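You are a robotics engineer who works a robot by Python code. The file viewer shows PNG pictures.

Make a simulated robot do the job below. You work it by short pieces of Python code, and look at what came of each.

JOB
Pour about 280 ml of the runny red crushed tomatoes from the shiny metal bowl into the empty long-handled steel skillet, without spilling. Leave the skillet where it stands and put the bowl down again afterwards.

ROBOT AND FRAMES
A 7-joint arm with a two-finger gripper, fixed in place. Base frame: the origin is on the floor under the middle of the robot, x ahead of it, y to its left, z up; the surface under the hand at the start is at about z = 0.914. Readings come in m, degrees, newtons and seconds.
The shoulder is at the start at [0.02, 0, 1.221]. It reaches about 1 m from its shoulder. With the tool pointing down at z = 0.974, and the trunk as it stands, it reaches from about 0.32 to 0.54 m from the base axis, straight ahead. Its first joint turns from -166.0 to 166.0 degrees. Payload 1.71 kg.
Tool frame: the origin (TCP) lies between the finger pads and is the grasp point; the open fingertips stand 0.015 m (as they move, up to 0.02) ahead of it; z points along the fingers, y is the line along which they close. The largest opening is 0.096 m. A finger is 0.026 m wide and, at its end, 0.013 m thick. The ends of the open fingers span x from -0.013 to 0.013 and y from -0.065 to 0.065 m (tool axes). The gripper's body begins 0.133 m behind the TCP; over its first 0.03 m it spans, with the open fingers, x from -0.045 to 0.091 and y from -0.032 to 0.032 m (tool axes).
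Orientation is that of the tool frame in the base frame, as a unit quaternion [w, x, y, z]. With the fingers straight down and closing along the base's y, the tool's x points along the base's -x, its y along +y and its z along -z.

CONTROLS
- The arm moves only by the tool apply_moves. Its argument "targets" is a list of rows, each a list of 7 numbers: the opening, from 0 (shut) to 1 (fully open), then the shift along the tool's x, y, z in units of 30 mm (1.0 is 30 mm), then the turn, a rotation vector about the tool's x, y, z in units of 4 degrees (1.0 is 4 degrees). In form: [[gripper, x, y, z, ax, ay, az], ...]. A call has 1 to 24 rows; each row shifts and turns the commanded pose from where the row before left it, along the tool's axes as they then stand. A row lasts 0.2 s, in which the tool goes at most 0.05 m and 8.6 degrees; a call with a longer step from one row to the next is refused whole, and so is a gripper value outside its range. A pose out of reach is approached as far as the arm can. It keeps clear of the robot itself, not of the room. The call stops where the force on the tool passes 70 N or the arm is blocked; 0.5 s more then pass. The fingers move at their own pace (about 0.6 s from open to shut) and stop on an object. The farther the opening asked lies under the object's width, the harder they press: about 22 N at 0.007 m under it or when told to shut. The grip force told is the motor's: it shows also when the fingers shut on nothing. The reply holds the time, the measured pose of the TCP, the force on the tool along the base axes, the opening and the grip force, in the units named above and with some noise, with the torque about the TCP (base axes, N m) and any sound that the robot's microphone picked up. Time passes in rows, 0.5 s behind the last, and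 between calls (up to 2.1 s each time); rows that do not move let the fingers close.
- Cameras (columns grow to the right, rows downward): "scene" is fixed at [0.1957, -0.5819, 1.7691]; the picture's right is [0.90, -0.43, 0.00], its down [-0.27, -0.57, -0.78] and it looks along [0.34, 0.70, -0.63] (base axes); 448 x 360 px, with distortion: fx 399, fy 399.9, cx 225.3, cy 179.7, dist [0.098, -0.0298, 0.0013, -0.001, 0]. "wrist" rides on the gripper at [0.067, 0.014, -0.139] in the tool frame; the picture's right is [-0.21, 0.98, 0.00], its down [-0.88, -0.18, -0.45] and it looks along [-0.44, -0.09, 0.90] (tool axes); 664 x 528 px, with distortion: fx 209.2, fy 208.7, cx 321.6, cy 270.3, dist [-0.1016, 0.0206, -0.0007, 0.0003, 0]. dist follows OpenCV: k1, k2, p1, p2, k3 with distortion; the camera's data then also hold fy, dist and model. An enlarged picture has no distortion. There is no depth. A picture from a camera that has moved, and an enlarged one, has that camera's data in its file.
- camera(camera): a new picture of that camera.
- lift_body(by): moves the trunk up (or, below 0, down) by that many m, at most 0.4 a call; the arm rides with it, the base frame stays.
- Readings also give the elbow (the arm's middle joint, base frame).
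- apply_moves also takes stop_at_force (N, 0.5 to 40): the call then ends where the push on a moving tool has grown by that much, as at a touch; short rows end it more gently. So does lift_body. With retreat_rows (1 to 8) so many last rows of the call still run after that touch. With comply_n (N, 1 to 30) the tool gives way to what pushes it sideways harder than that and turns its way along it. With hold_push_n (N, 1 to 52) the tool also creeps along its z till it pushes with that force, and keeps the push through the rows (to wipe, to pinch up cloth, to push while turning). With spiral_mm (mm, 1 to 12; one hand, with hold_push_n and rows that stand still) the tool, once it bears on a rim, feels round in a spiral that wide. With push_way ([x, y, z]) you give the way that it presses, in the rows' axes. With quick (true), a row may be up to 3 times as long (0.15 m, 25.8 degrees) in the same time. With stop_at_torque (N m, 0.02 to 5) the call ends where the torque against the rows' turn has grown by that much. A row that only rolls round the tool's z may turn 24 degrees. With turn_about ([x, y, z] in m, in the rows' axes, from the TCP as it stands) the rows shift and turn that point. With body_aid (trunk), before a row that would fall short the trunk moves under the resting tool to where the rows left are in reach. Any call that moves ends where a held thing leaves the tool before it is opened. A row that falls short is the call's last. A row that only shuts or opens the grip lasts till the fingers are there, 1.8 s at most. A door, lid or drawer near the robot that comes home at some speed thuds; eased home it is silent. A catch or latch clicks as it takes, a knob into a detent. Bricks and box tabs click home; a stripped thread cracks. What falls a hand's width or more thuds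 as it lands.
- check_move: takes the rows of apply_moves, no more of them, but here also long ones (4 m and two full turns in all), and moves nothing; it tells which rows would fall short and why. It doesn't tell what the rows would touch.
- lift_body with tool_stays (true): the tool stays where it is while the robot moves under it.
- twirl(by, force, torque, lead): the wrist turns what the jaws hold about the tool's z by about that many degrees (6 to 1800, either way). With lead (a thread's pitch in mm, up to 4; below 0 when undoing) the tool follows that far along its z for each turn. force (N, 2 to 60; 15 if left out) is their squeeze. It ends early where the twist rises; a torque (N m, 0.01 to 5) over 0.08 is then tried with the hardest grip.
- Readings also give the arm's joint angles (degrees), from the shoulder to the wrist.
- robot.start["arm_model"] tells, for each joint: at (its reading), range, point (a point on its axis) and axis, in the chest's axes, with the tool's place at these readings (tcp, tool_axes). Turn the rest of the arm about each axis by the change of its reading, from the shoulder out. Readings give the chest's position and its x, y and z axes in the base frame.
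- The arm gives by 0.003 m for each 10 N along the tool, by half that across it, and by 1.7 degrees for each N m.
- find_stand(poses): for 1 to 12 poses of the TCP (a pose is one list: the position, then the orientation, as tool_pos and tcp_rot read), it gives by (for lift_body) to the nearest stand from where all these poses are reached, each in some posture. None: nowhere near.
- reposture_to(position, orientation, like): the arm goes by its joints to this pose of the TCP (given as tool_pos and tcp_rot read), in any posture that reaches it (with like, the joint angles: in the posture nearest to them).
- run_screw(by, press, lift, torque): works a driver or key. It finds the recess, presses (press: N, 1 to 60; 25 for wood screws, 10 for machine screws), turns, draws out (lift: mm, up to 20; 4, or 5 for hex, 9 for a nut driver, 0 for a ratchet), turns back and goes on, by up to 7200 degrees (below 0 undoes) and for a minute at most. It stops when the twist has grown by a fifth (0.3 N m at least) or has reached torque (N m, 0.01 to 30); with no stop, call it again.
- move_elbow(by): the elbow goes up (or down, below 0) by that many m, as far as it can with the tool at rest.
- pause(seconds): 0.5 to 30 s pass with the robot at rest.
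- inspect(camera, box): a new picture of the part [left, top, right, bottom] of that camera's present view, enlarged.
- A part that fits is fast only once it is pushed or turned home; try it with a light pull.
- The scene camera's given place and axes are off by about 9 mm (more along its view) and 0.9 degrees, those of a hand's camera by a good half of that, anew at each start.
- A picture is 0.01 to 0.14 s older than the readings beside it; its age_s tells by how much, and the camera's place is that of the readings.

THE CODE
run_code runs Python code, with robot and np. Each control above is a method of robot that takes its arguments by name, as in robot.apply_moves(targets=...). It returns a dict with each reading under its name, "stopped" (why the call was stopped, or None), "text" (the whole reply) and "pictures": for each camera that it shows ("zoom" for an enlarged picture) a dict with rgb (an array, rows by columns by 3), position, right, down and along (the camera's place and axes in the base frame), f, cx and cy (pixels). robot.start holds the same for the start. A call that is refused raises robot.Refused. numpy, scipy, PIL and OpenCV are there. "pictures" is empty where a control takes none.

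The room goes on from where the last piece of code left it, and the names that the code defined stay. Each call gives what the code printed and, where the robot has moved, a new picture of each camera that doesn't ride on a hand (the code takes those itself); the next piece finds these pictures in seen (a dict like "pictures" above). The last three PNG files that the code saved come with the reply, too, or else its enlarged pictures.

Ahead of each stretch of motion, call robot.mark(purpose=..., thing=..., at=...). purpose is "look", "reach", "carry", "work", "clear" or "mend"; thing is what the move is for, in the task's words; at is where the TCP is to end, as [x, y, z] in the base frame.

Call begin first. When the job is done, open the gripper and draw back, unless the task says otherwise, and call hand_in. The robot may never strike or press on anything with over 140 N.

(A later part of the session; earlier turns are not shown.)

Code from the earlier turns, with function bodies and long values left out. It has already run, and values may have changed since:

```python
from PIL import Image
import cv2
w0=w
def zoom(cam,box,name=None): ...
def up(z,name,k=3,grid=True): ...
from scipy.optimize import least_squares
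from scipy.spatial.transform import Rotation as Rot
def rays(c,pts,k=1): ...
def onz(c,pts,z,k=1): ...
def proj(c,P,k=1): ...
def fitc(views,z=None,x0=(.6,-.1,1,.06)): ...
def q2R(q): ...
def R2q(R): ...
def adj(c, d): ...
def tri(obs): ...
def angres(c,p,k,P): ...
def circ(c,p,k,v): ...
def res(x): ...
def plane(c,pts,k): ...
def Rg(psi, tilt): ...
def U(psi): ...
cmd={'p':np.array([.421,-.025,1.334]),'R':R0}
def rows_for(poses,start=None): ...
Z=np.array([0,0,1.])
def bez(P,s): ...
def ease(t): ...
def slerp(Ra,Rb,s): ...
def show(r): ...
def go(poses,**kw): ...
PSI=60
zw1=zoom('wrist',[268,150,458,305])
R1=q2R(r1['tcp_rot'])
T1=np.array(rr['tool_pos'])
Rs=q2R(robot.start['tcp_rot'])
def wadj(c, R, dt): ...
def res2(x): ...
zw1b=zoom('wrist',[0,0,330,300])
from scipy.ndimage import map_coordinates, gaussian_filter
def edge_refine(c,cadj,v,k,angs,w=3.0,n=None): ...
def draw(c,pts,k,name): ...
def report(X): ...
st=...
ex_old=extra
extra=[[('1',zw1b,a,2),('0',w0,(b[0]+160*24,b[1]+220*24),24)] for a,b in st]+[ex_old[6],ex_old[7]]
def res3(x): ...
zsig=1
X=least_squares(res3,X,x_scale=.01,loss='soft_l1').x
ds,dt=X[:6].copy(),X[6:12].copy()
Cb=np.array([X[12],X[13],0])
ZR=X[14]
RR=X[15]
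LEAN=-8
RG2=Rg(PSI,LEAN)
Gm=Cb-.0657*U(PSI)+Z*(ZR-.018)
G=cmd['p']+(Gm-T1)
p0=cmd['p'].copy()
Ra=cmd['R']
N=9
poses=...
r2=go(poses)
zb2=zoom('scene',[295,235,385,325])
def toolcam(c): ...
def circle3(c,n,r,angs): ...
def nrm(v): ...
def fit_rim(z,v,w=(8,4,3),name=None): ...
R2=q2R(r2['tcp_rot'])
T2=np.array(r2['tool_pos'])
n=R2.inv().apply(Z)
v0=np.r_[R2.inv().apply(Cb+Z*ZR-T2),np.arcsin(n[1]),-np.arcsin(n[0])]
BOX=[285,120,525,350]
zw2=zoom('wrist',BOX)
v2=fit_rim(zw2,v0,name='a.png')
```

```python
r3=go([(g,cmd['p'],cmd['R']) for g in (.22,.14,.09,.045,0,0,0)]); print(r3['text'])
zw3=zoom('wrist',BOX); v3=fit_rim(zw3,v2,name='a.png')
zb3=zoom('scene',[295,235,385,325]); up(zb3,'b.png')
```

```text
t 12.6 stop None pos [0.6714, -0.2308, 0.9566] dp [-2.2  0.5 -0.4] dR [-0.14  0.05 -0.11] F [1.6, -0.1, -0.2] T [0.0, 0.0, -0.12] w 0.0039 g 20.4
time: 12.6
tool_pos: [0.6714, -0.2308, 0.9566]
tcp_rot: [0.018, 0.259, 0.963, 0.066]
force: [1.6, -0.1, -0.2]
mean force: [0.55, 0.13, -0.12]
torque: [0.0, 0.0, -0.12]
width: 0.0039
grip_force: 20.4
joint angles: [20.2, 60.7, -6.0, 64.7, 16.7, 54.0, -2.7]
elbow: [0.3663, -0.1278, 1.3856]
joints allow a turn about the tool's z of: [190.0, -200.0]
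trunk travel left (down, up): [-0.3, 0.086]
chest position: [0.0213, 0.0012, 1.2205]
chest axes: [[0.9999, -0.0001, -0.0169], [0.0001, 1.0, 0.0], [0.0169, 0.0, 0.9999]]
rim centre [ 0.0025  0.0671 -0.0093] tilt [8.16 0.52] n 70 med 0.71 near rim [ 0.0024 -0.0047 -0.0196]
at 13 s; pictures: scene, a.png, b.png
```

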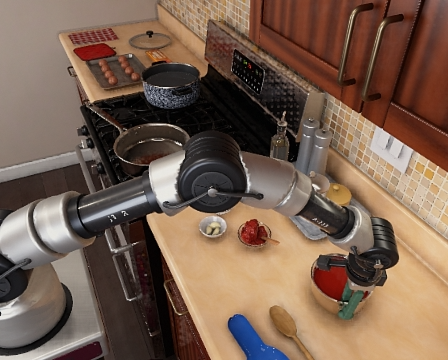

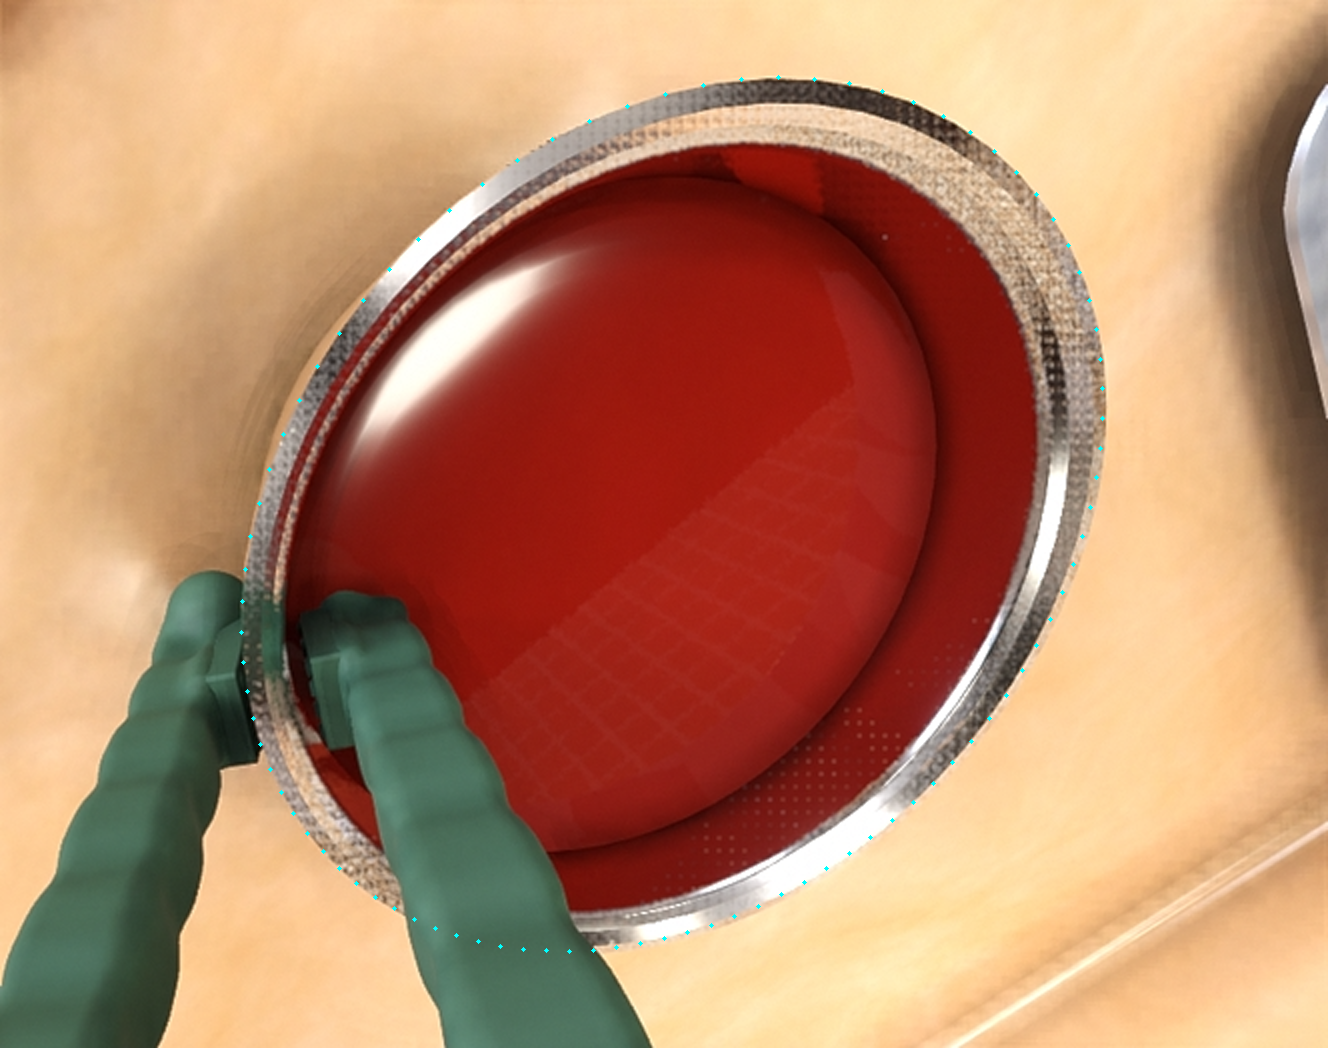

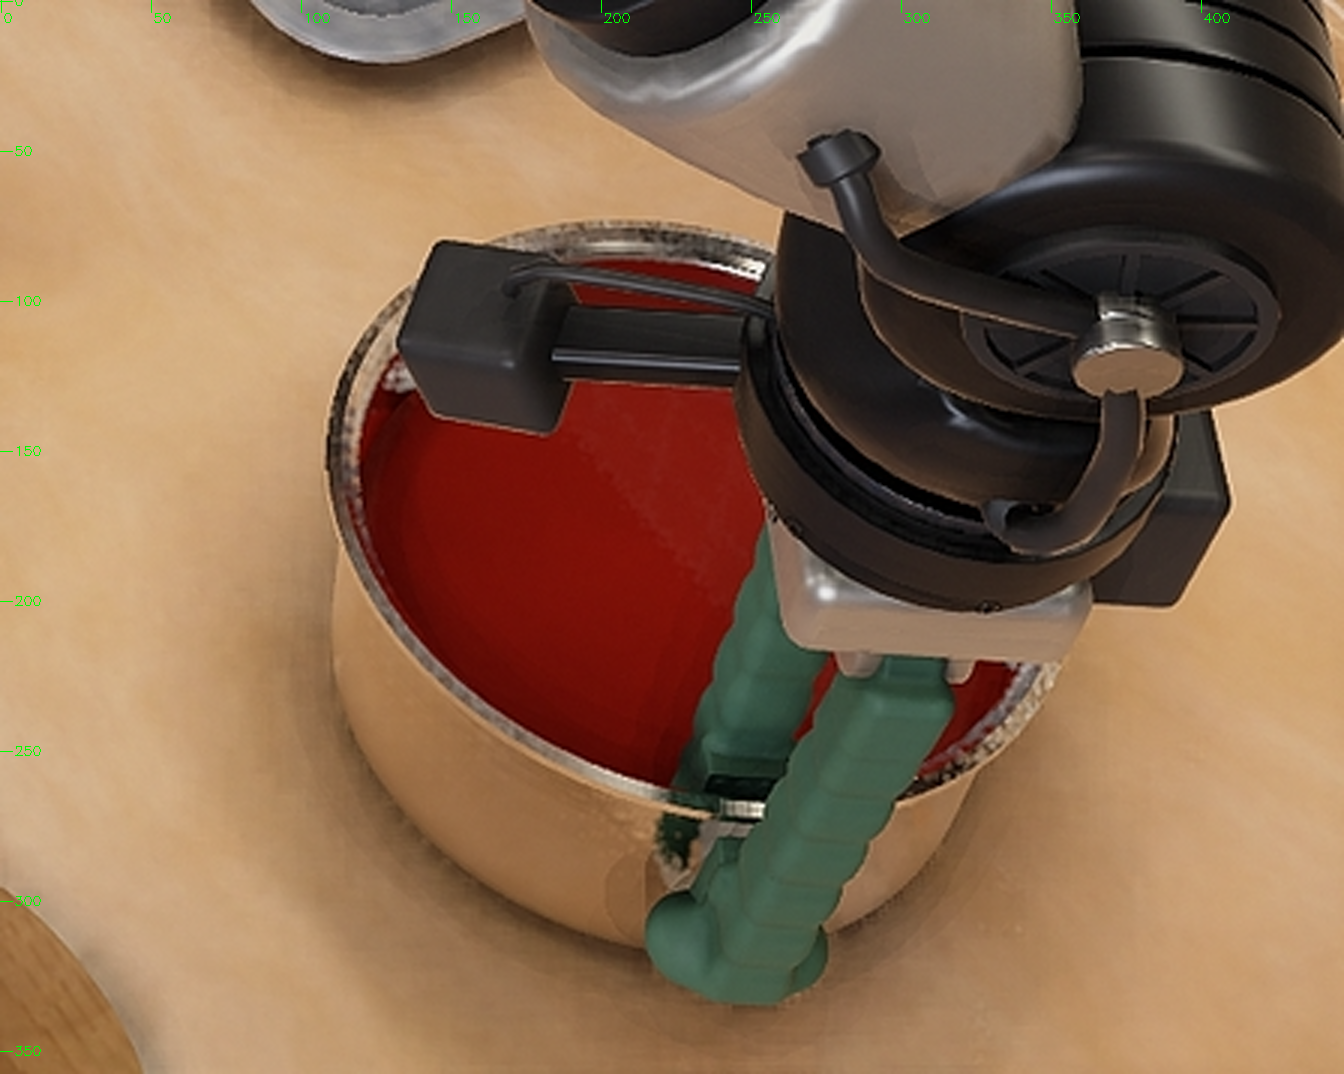

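```python
G=cmd['p'].copy(); N=8
robot.mark(purpose='carry',thing='shiny metal bowl',at=(G+Z*.015).round(3).tolist())
r4=go([(0,G+Z*.015*ease(i/N),Rg(PSI,-8-4*ease(min(1,i/5)))) for i in range(1,N+1)]); print(r4['text'])
zw4=zoom('wrist',BOX); v4=fit_rim(zw4,v3,w=(16,10,6,4,3),name='a.png')
zb4=zoom('scene',[295,235,385,325]); up(zb4,'b.png')
def bowl_world(r,v):
    R=q2R(r['tcp_rot']); n=R.apply(nrm(v)); c=np.array(r['tool_pos'])+R.apply(v[:3]); u=R.apply([0,1,0]); u[2]=0; u/=np.linalg.norm(u)
    print('bowl centre',c.round(4),'tilt ahead %.1f side %.1f'%(np.degrees(np.arctan2(n@u,n[2])),np.degrees(np.arcsin(n@np.cross(Z,u)))))
    return c,n
bowl_world(r4,v4)
```

```text
t 14.6 stop None pos [0.6719, -0.2298, 0.9704] dp [-1.7  1.5 -1.6] dR [ 0.09  0.34 -0.02] F [0.2, -0.1, 1.2] T [0.03, -0.02, -0.01] w 0.0058 g 0.2
time: 14.6
tool_pos: [0.6719, -0.2298, 0.9704]
tcp_rot: [0.024, 0.258, 0.961, 0.101]
force: [0.2, -0.1, 1.2]
torque: [0.03, -0.02, -0.01]
width: 0.0058
grip_force: 0.2
joint angles: [22.9, 59.3, -3.5, 65.2, 18.7, 55.3, -5.3]
elbow: [0.356, -0.1431, 1.3931]
joints allow a turn about the tool's z of: [190.0, -200.0]
trunk travel left (down, up): [-0.3, 0.086]
chest position: [0.0212, 0.0012, 1.2205]
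chest axes: [[0.9999, -0.0001, -0.0168], [0.0001, 1.0, 0.0], [0.0168, 0.0, 0.9999]]
rim centre [-0.0004  0.0649 -0.0147] tilt [8.2  1.52] n 53 med 1.59 near rim [-0.0007 -0.0068 -0.025 ]
bowl centre [ 0.7026 -0.1777  0.9982] tilt ahead -3.7 side -1.9
at 15 s; pictures: scene, a.png, b.png
```

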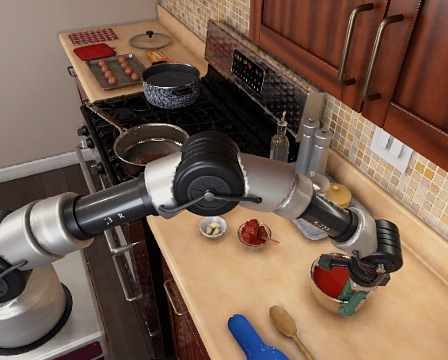

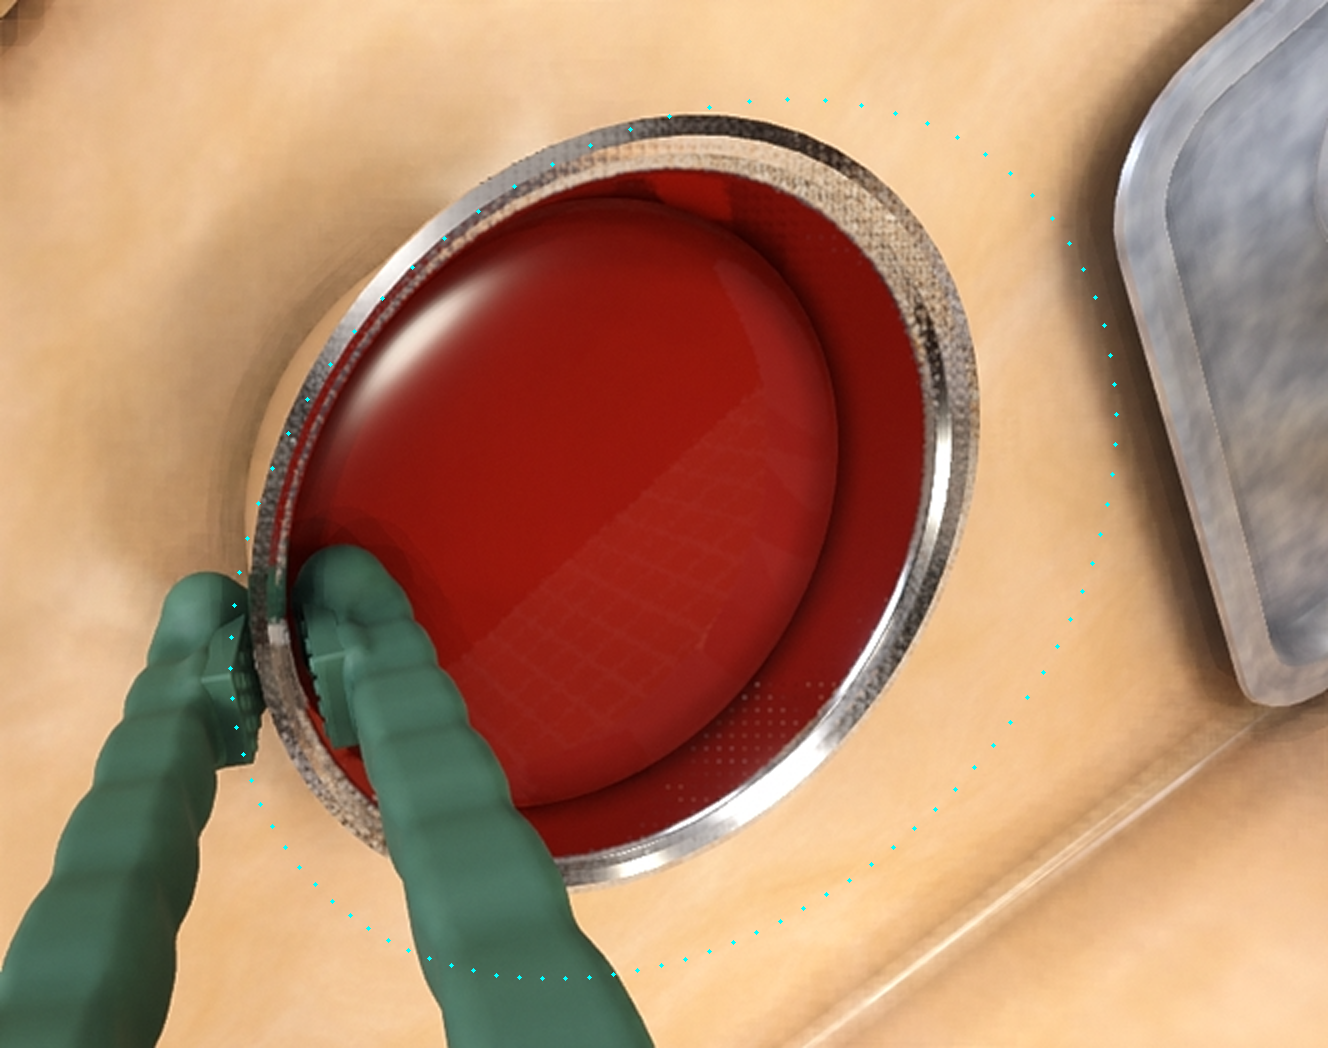

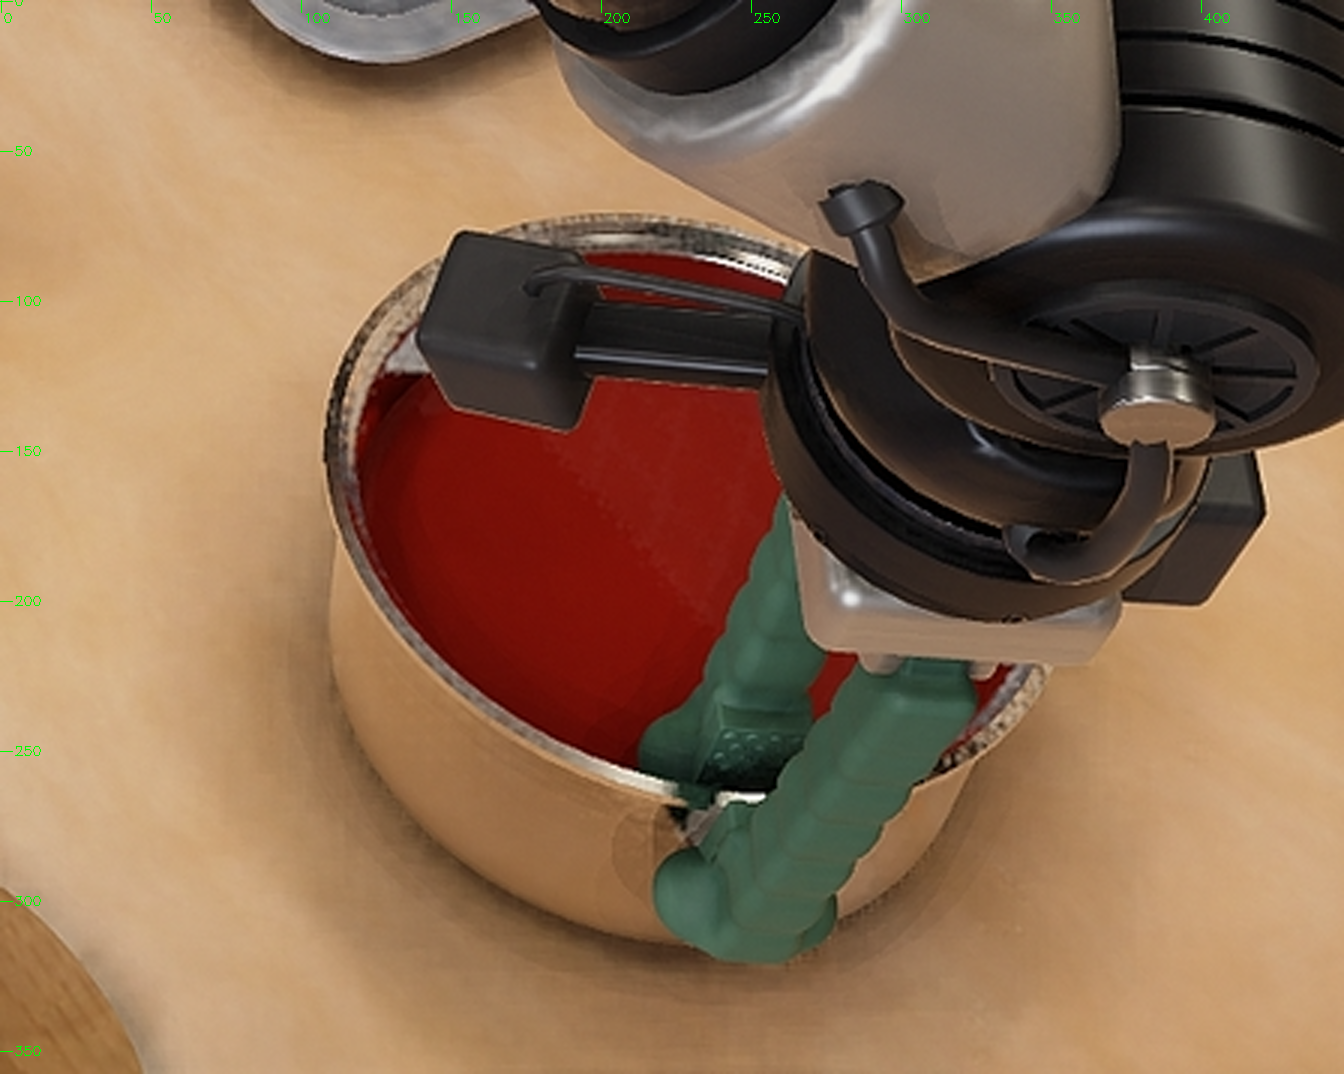

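```python
rr=robot.pause(seconds=0.6); print(rr['text'])
zw4=zoom('wrist',BOX)
R=q2R(rr['tcp_rot']); T=np.array(rr['tool_pos']); n=R.inv().apply(Z); v0=np.r_[R.inv().apply(Cb+Z*ZR-T),np.arcsin(n[1]),-np.arcsin(n[0])]
v4=fit_rim(zw4,v0,w=(12,8,4,3),name='a.png'); bowl_world(rr,v4)
zq=zoom('wrist',[295,225,375,305]); up(zq,'b.png',2)
```

```text
time: 15.2
tool_pos: [0.672, -0.2299, 0.9703]
tcp_rot: [0.023, 0.258, 0.961, 0.096]
force: [1.1, -0.4, 0.2]
mean force: [0.97, -0.15, 0.25]
torque: [-0.24, 0.1, -0.02]
width: 0.0038
grip_force: 19.6
joint angles: [22.6, 59.3, -3.8, 65.1, 18.4, 55.3, -4.9]
elbow: [0.3576, -0.1449, 1.3931]
trunk travel left (down, up): [-0.3, 0.086]
chest position: [0.0212, 0.0012, 1.2205]
chest axes: [[0.9999, -0.0001, -0.0168], [0.0001, 1.0, 0.0], [0.0168, 0.0, 0.9999]]
rim centre [0.0022 0.0674 0.0098] tilt [12.76  1.85] n 65 med 1.12 near rim [ 0.0017 -0.0033 -0.0062]
bowl centre [ 0.7042 -0.1699  0.974 ] tilt ahead 1.4 side -2.1
at 15 s; pictures: scene, a.png, b.png
```

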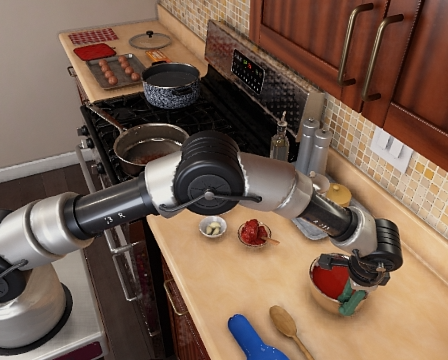

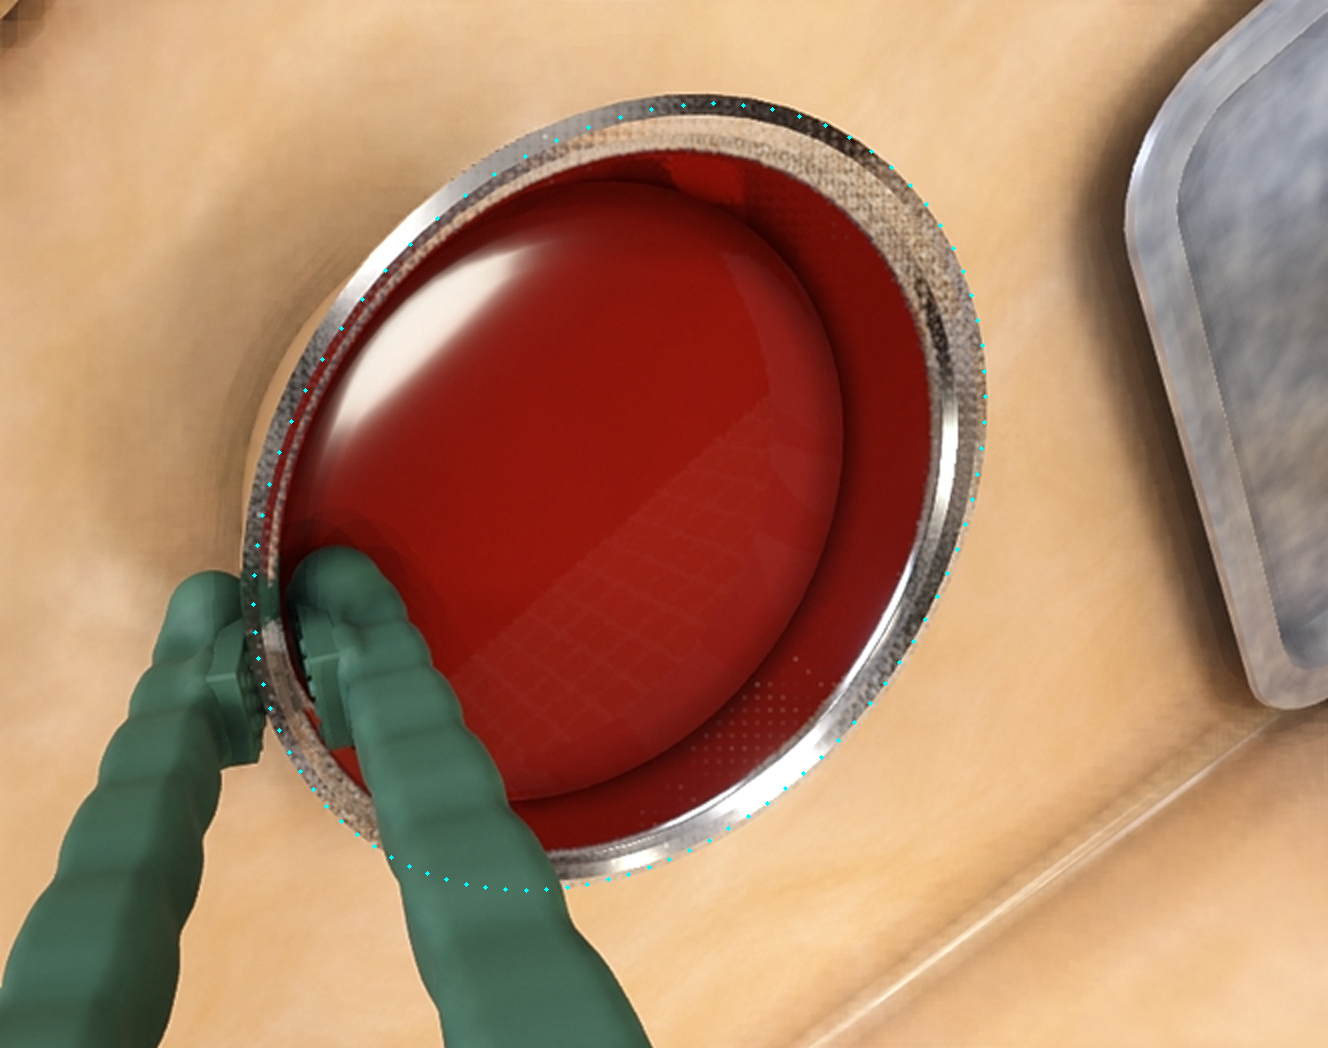

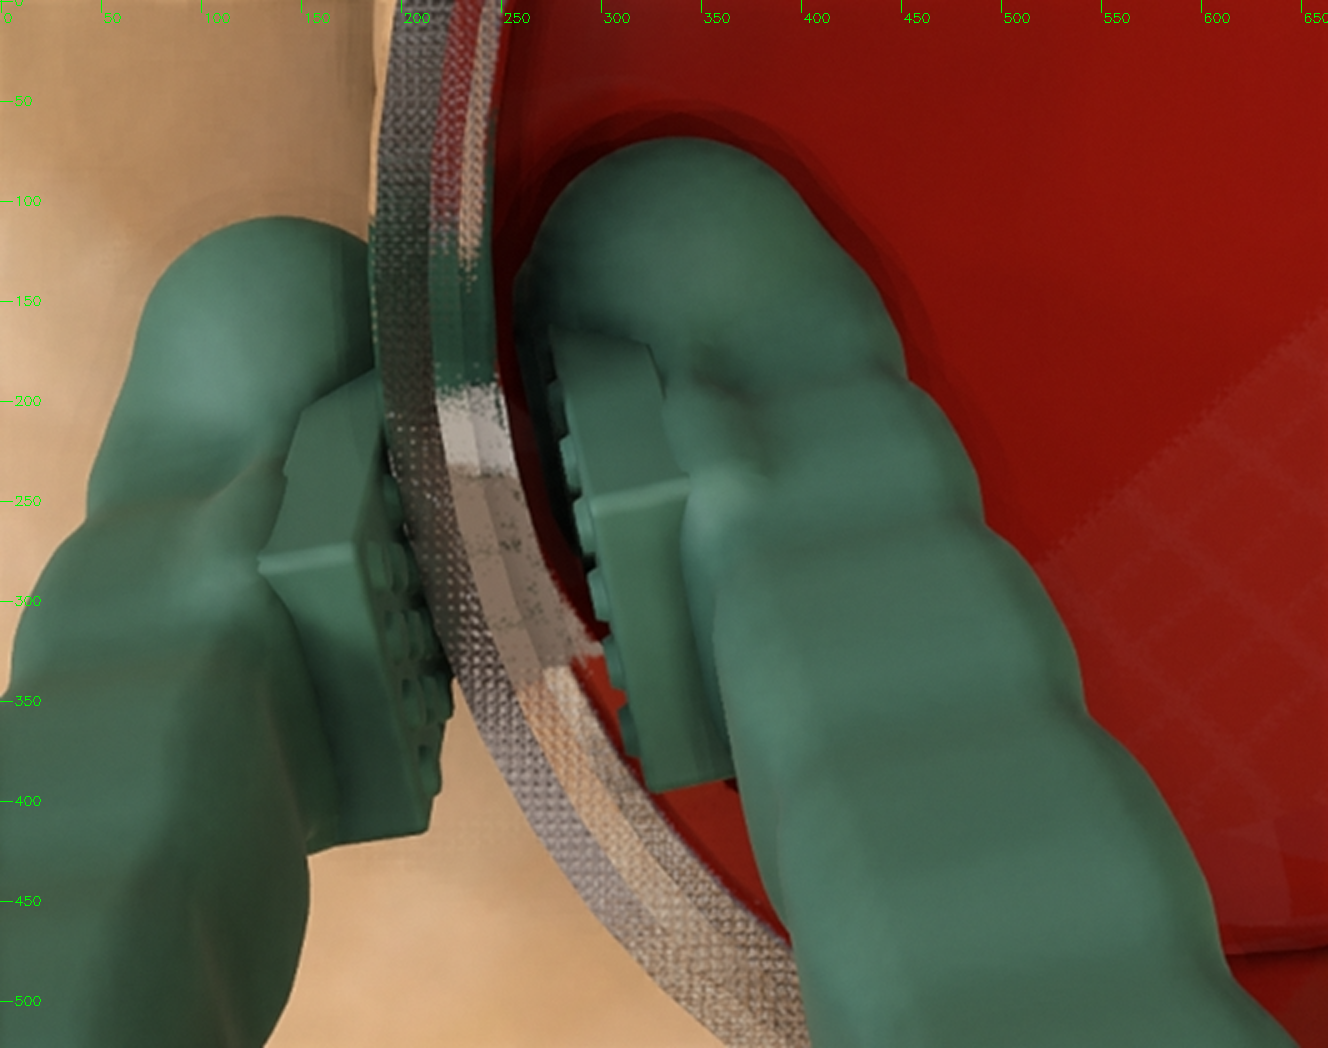

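```python
for i in range(4):
    r=robot.apply_moves(targets=[[0,0,0,0,0,0,0]]); print(r['time'],r['width'],r['grip_force'],r['force'],r['torque'],r['tool_pos'],r['stopped'])
print(r['text'])
```

```text
15.4 0.0038 19.9 [1.6, -0.2, 0.3] [-0.22, 0.12, -0.03] [0.672, -0.2299, 0.9703] None
15.7 0.0038 19.9 [1.3, 0.3, 0.4] [-0.19, 0.14, -0.01] [0.672, -0.23, 0.9703] None
16.0 0.0038 20.2 [1.6, -0.1, -0.4] [-0.25, 0.11, -0.03] [0.6719, -0.23, 0.9703] None
16.3 0.0038 19.7 [1.7, -0.7, 0.3] [-0.23, 0.12, -0.02] [0.6719, -0.23, 0.9703] None
time: 16.3
tool_pos: [0.6719, -0.23, 0.9703]
tcp_rot: [0.023, 0.258, 0.961, 0.096]
force: [1.7, -0.7, 0.3]
mean force: [1.33, 0.48, 0.16]
torque: [-0.23, 0.12, -0.02]
width: 0.0038
grip_force: 19.7
joint angles: [22.6, 59.3, -3.7, 65.1, 18.4, 55.3, -4.9]
elbow: [0.3576, -0.1449, 1.3931]
joints allow a turn about the tool's z of: [190.0, -200.0]
trunk travel left (down, up): [-0.3, 0.086]
chest position: [0.0213, 0.0012, 1.2205]
chest axes: [[0.9999, -0.0001, -0.0169], [0.0001, 1.0, 0.0], [0.0169, 0.0, 0.9999]]
at 16 s; pictures: scene
```

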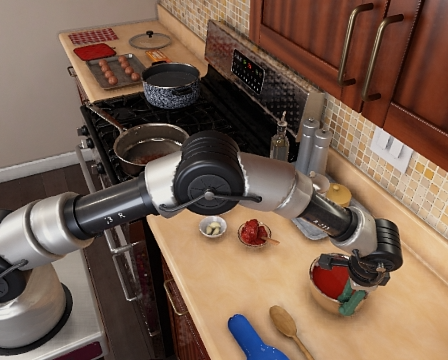

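```python
zw4=zoom('wrist',BOX)
R=q2R(r['tcp_rot']); T=np.array(r['tool_pos']); n=R.inv().apply(Z)
for off in ([-.002,-.001,0],[-.003,0,0]):
    v0=np.r_[R.inv().apply(Cb+off+Z*ZR-T),np.arcsin(n[1]),-np.arcsin(n[0])]
    v4=fit_rim(zw4,v0,w=(5,4,3),name='a.png'); c4,_=bowl_world(r,v4)
bowl_world(r3,v3); bowl_world(r2,v2); print(Cb)
```

```text
rim centre [0.0008 0.0627 0.0039] tilt [13.42  2.43] n 61 med 0.97 near rim [ 0.0001 -0.0078 -0.0129]
bowl centre [ 0.7024 -0.1757  0.9788] tilt ahead 2.1 side -2.7
rim centre [0.0012 0.0631 0.008 ] tilt [11.01  2.3 ] n 53 med 0.7 near rim [ 0.0007 -0.008  -0.0058]
bowl centre [ 0.7026 -0.1744  0.9749] tilt ahead -0.3 side -2.6
bowl centre [ 0.7019 -0.1732  0.975 ] tilt ahead 0.3 side -0.5
bowl centre [ 0.7048 -0.1734  0.9742] tilt ahead 0.4 side -0.4
[ 0.70524614 -0.17324222  0.        ]
at 17 s; pictures: a.png
```

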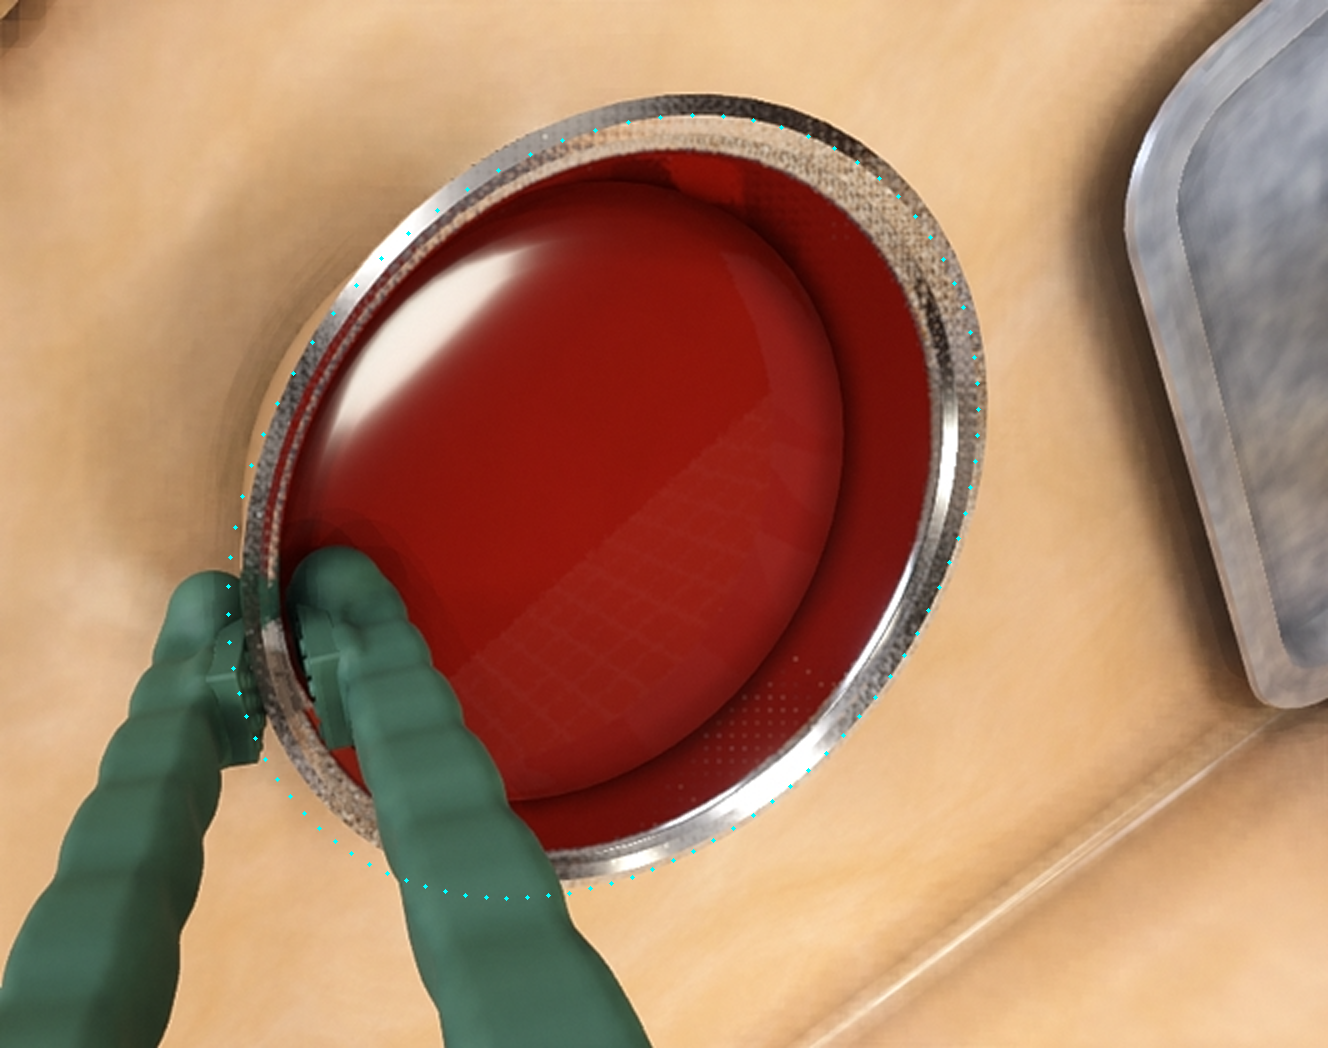

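```python
def fit_pts(z,pts,v,k=2):
    c=toolcam(z); d=rays(c,pts,k)
    def rs(v):
        n=nrm(v); t=((v[:3]-c['position'])@n)/(d@n); return (np.linalg.norm(c['position']+d*t[:,None]-v[:3],axis=1)-RR)/.0003
    return least_squares(rs,v,x_scale=.01,loss='soft_l1').x
pts=[(243,590),(252,500),(285,400),(340,305),(410,220),(490,152),(590,108),(700,94),(800,110),(890,170),(955,260),(985,380),(980,490),(950,600),(900,700),(830,780),(740,845),(640,880),(375,843),(310,785),(265,700)]
v4=fit_pts(zw4,pts,v0); print(v4); v4=fit_rim(zw4,v4,w=(3,2.5),name='a.png'); c4,_=bowl_world(r,v4)
```

```text
[ 0.00451848  0.0672255   0.00874625  0.21071915 -0.05750005]
rim centre [0.0042 0.0662 0.0068] tilt [12.46 -2.02] n 60 med 0.62 near rim [ 0.0048 -0.0046 -0.0088]
bowl centre [ 0.7014 -0.1706  0.9766] tilt ahead 1.1 side 1.7
at 17 s; pictures: a.png
```

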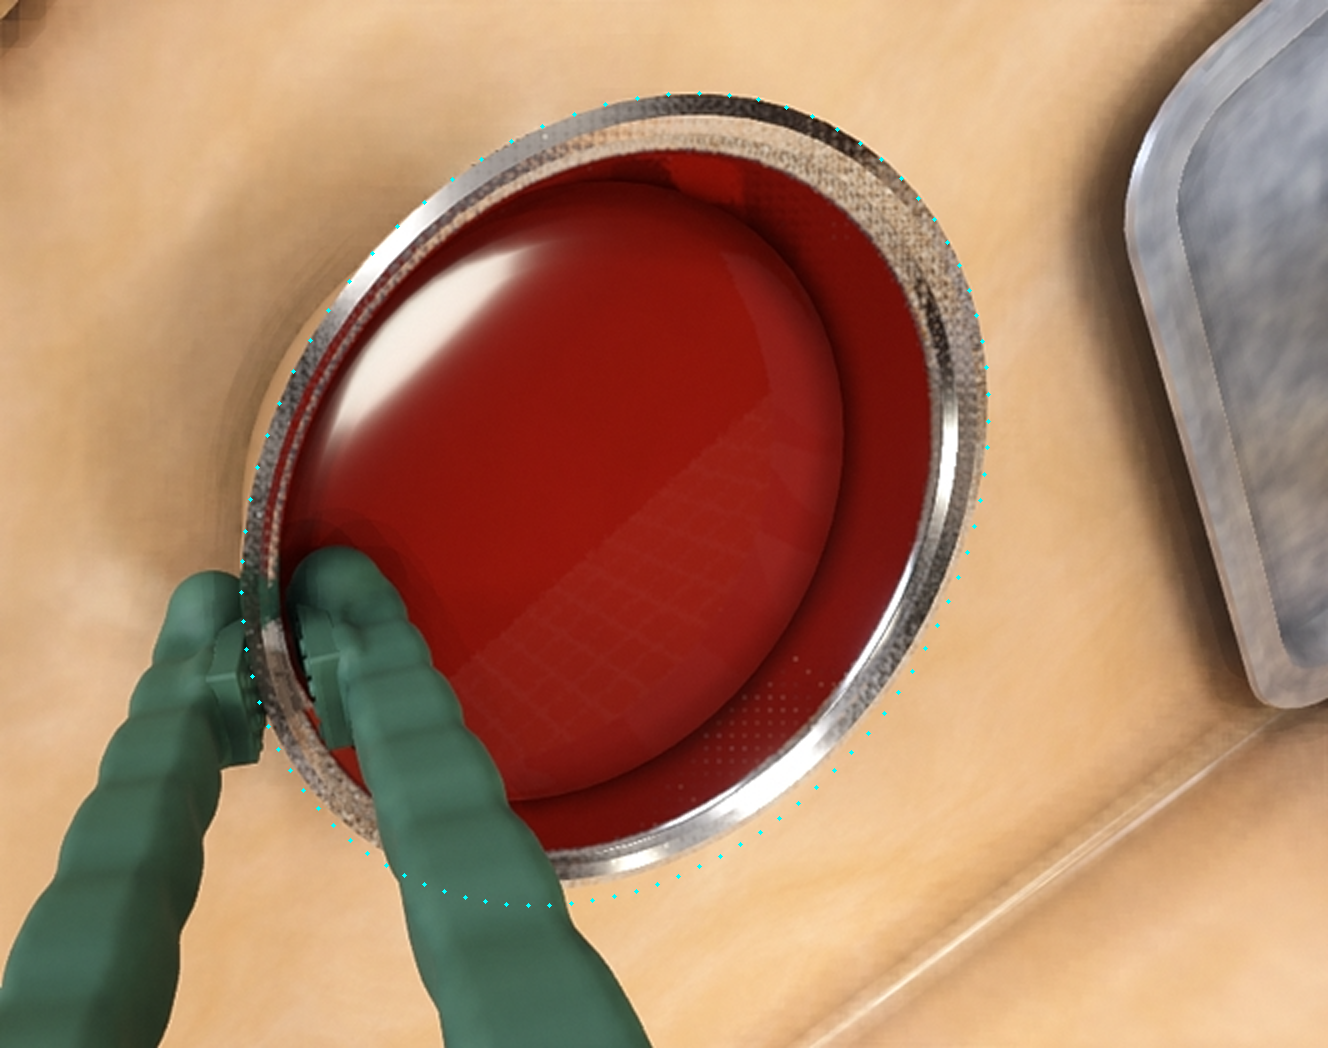

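```python
p0=cmd['p'].copy(); Ra=cmd['R']; G2=G+np.array([0,.0005,.0005]); Rb=Rg(PSI,-9)
robot.mark(purpose='mend',thing='shiny metal bowl',at=G2.round(3).tolist())
N=4
poses=[(.2,p0,Ra)]+[(.2,p0+(G2-p0)*ease(i/N),slerp(Ra,Rb,ease(i/N))) for i in range(1,N+1)]+[(.2,G2,Rb)]+[(0,G2,Rb)]*3
r5=go(poses); print(r5['text'])
for i in range(3):
    r=robot.apply_moves(targets=[[0,0,0,0,0,0,0]]); print(r['time'],r['width'],r['grip_force'],r['force'],r['torque'],r['tool_pos'],r['stopped'])
zw5=zoom('wrist',BOX); v5=fit_rim(zw5,v3,w=(6,4,3),name='a.png'); bowl_world(r,v5)
```

```text
t 19.4 stop None pos [0.6714, -0.2298, 0.957] dp [-2.2  1.  -0.5] dR [-0.15  0.21 -0.21] F [0.3, 0.3, 0.6] T [-0.1, 0.07, -0.08] w 0.0038 g 19.5
time: 19.4
tool_pos: [0.6714, -0.2298, 0.957]
tcp_rot: [0.019, 0.26, 0.963, 0.074]
force: [0.3, 0.3, 0.6]
mean force: [0.29, 0.01, 0.23]
torque: [-0.1, 0.07, -0.08]
width: 0.0038
grip_force: 19.5
joint angles: [20.6, 60.5, -5.4, 65.0, 17.0, 54.0, -3.0]
elbow: [0.3644, -0.1338, 1.3857]
joints allow a turn about the tool's z of: [190.0, -200.0]
trunk travel left (down, up): [-0.3, 0.086]
chest position: [0.0212, 0.0012, 1.2205]
chest axes: [[0.9999, 0.0, -0.0168], [0.0, 1.0, 0.0], [0.0168, 0.0, 0.9999]]
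19.7 0.0038 19.3 [0.5, 0.5, 1.1] [-0.09, 0.06, -0.08] [0.6714, -0.2298, 0.957] None
20.0 0.0038 20.0 [0.7, 0.2, -0.1] [-0.1, -0.01, -0.1] [0.6714, -0.2298, 0.957] None
20.3 0.0038 19.4 [1.0, 0.2, 0.8] [-0.03, 0.11, -0.11] [0.6714, -0.2299, 0.957] None
rim centre [ 0.0042  0.0669 -0.0069] tilt [8.79 0.52] n 71 med 0.61 near rim [ 0.0041 -0.0047 -0.018 ]
bowl centre [ 0.7006 -0.1715  0.9739] tilt ahead 0.1 side -0.6
at 20 s; pictures: scene, a.png
```

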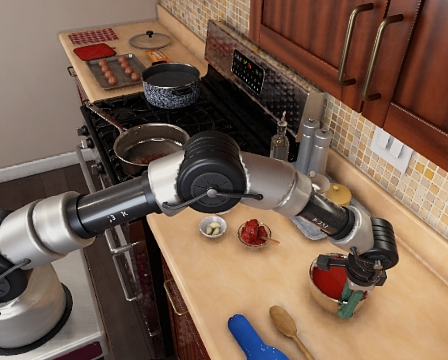

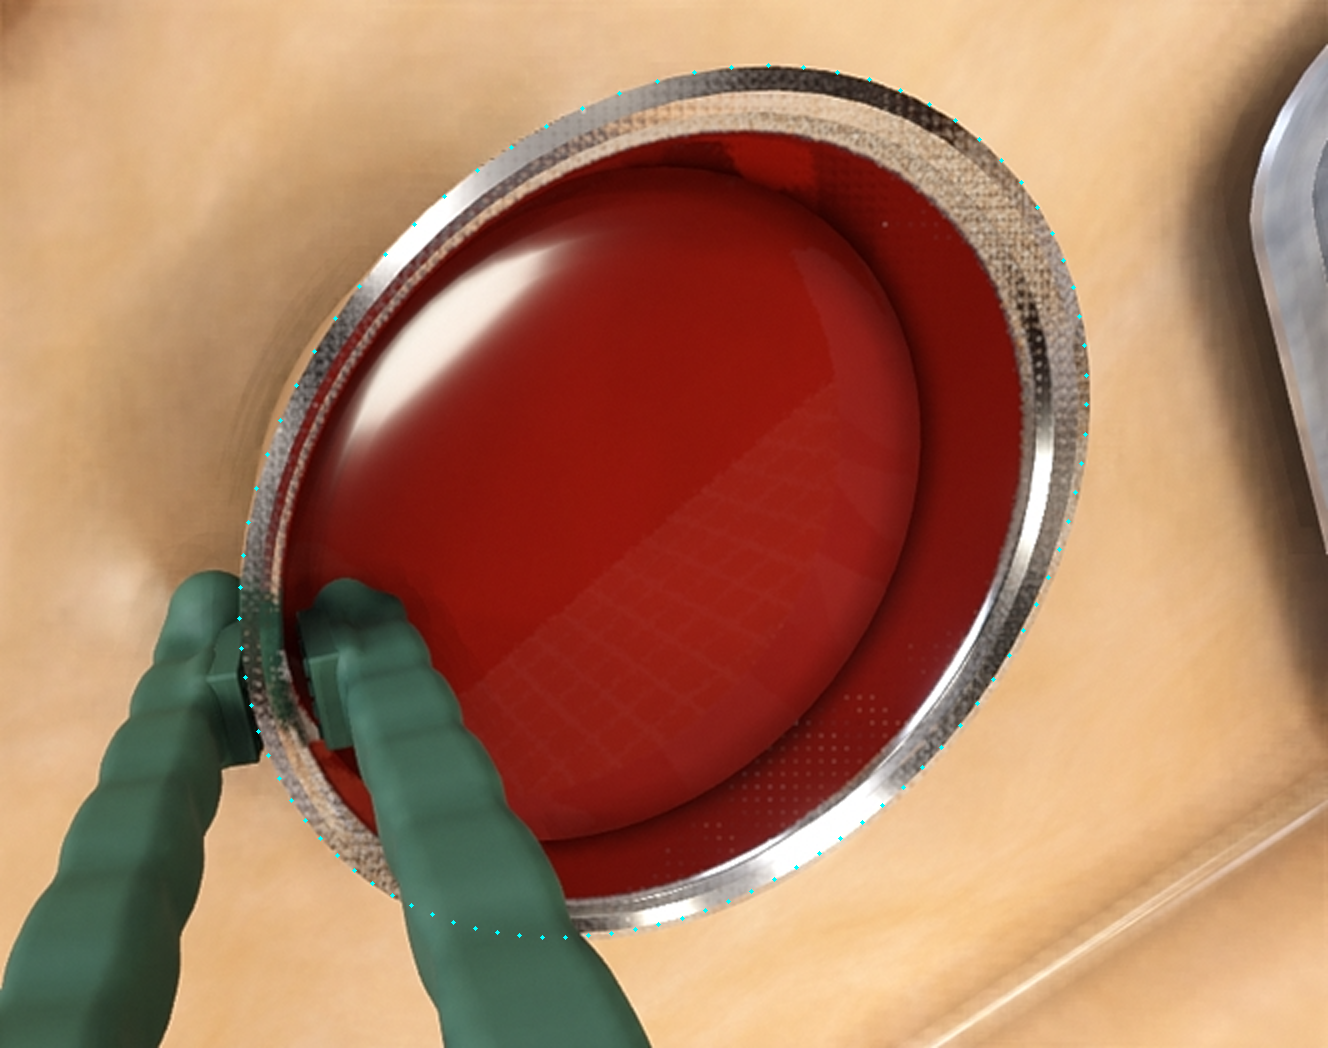

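```python
robot.mark(purpose='carry',thing='shiny metal bowl',at=(G2+Z*.018).round(3).tolist())
N=4
r6=go([(0,G2+Z*.007*ease(i/N),Rg(PSI,-9-2*ease(i/N))) for i in range(1,N+1)])
if r6['grip_force']>15 and r6['force'][2]<-2:
    r6=go([(0,G2+Z*(.007+.011*ease(i/N)),Rg(PSI,-11)) for i in range(1,N+1)])
print(r6['text'])
zw6=zoom('wrist',BOX); v6=fit_rim(zw6,v5,w=(6,4,3),name='a.png'); bowl_world(r6,v6)
zb4=zoom('scene',[295,235,385,325]); up(zb4,'b.png')
```

```text
t 21.5 stop None pos [0.672, -0.2299, 0.9617] dp [-1.6  0.9 -2.8] dR [-0.79  0.43 -0.03] F [0.2, 0.0, -7.5] T [-0.38, 0.2, 0.01] w 0.0031 g 20.2
t 22.5 stop None pos [0.6736, -0.2312, 0.9738] dp [ 0.  -0.4 -1.7] dR [-0.07  0.47  0.01] F [0.1, -0.3, -5.8] T [-0.38, 0.16, -0.03] w 0.0034 g 19.4
time: 22.5
tool_pos: [0.6736, -0.2312, 0.9738]
tcp_rot: [0.021, 0.258, 0.962, 0.091]
force: [0.1, -0.3, -5.8]
torque: [-0.38, 0.16, -0.03]
width: 0.0034
grip_force: 19.4
joint angles: [22.1, 59.3, -4.2, 64.6, 17.8, 55.8, -4.3]
elbow: [0.3562, -0.1378, 1.3937]
joints allow a turn about the tool's z of: [190.0, -200.0]
trunk travel left (down, up): [-0.3, 0.086]
chest position: [0.0216, -0.0004, 1.2214]
chest axes: [[0.9998, 0.0, -0.0174], [0.0, 1.0, 0.0], [0.0174, 0.0, 0.9998]]
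rim centre [ 0.0051  0.0669 -0.0065] tilt [8.99 0.5 ] n 71 med 0.77 near rim [ 0.005  -0.0047 -0.0178]
bowl centre [ 0.7015 -0.1729  0.9926] tilt ahead -1.7 side -0.9
at 23 s; pictures: scene, a.png, b.png
```

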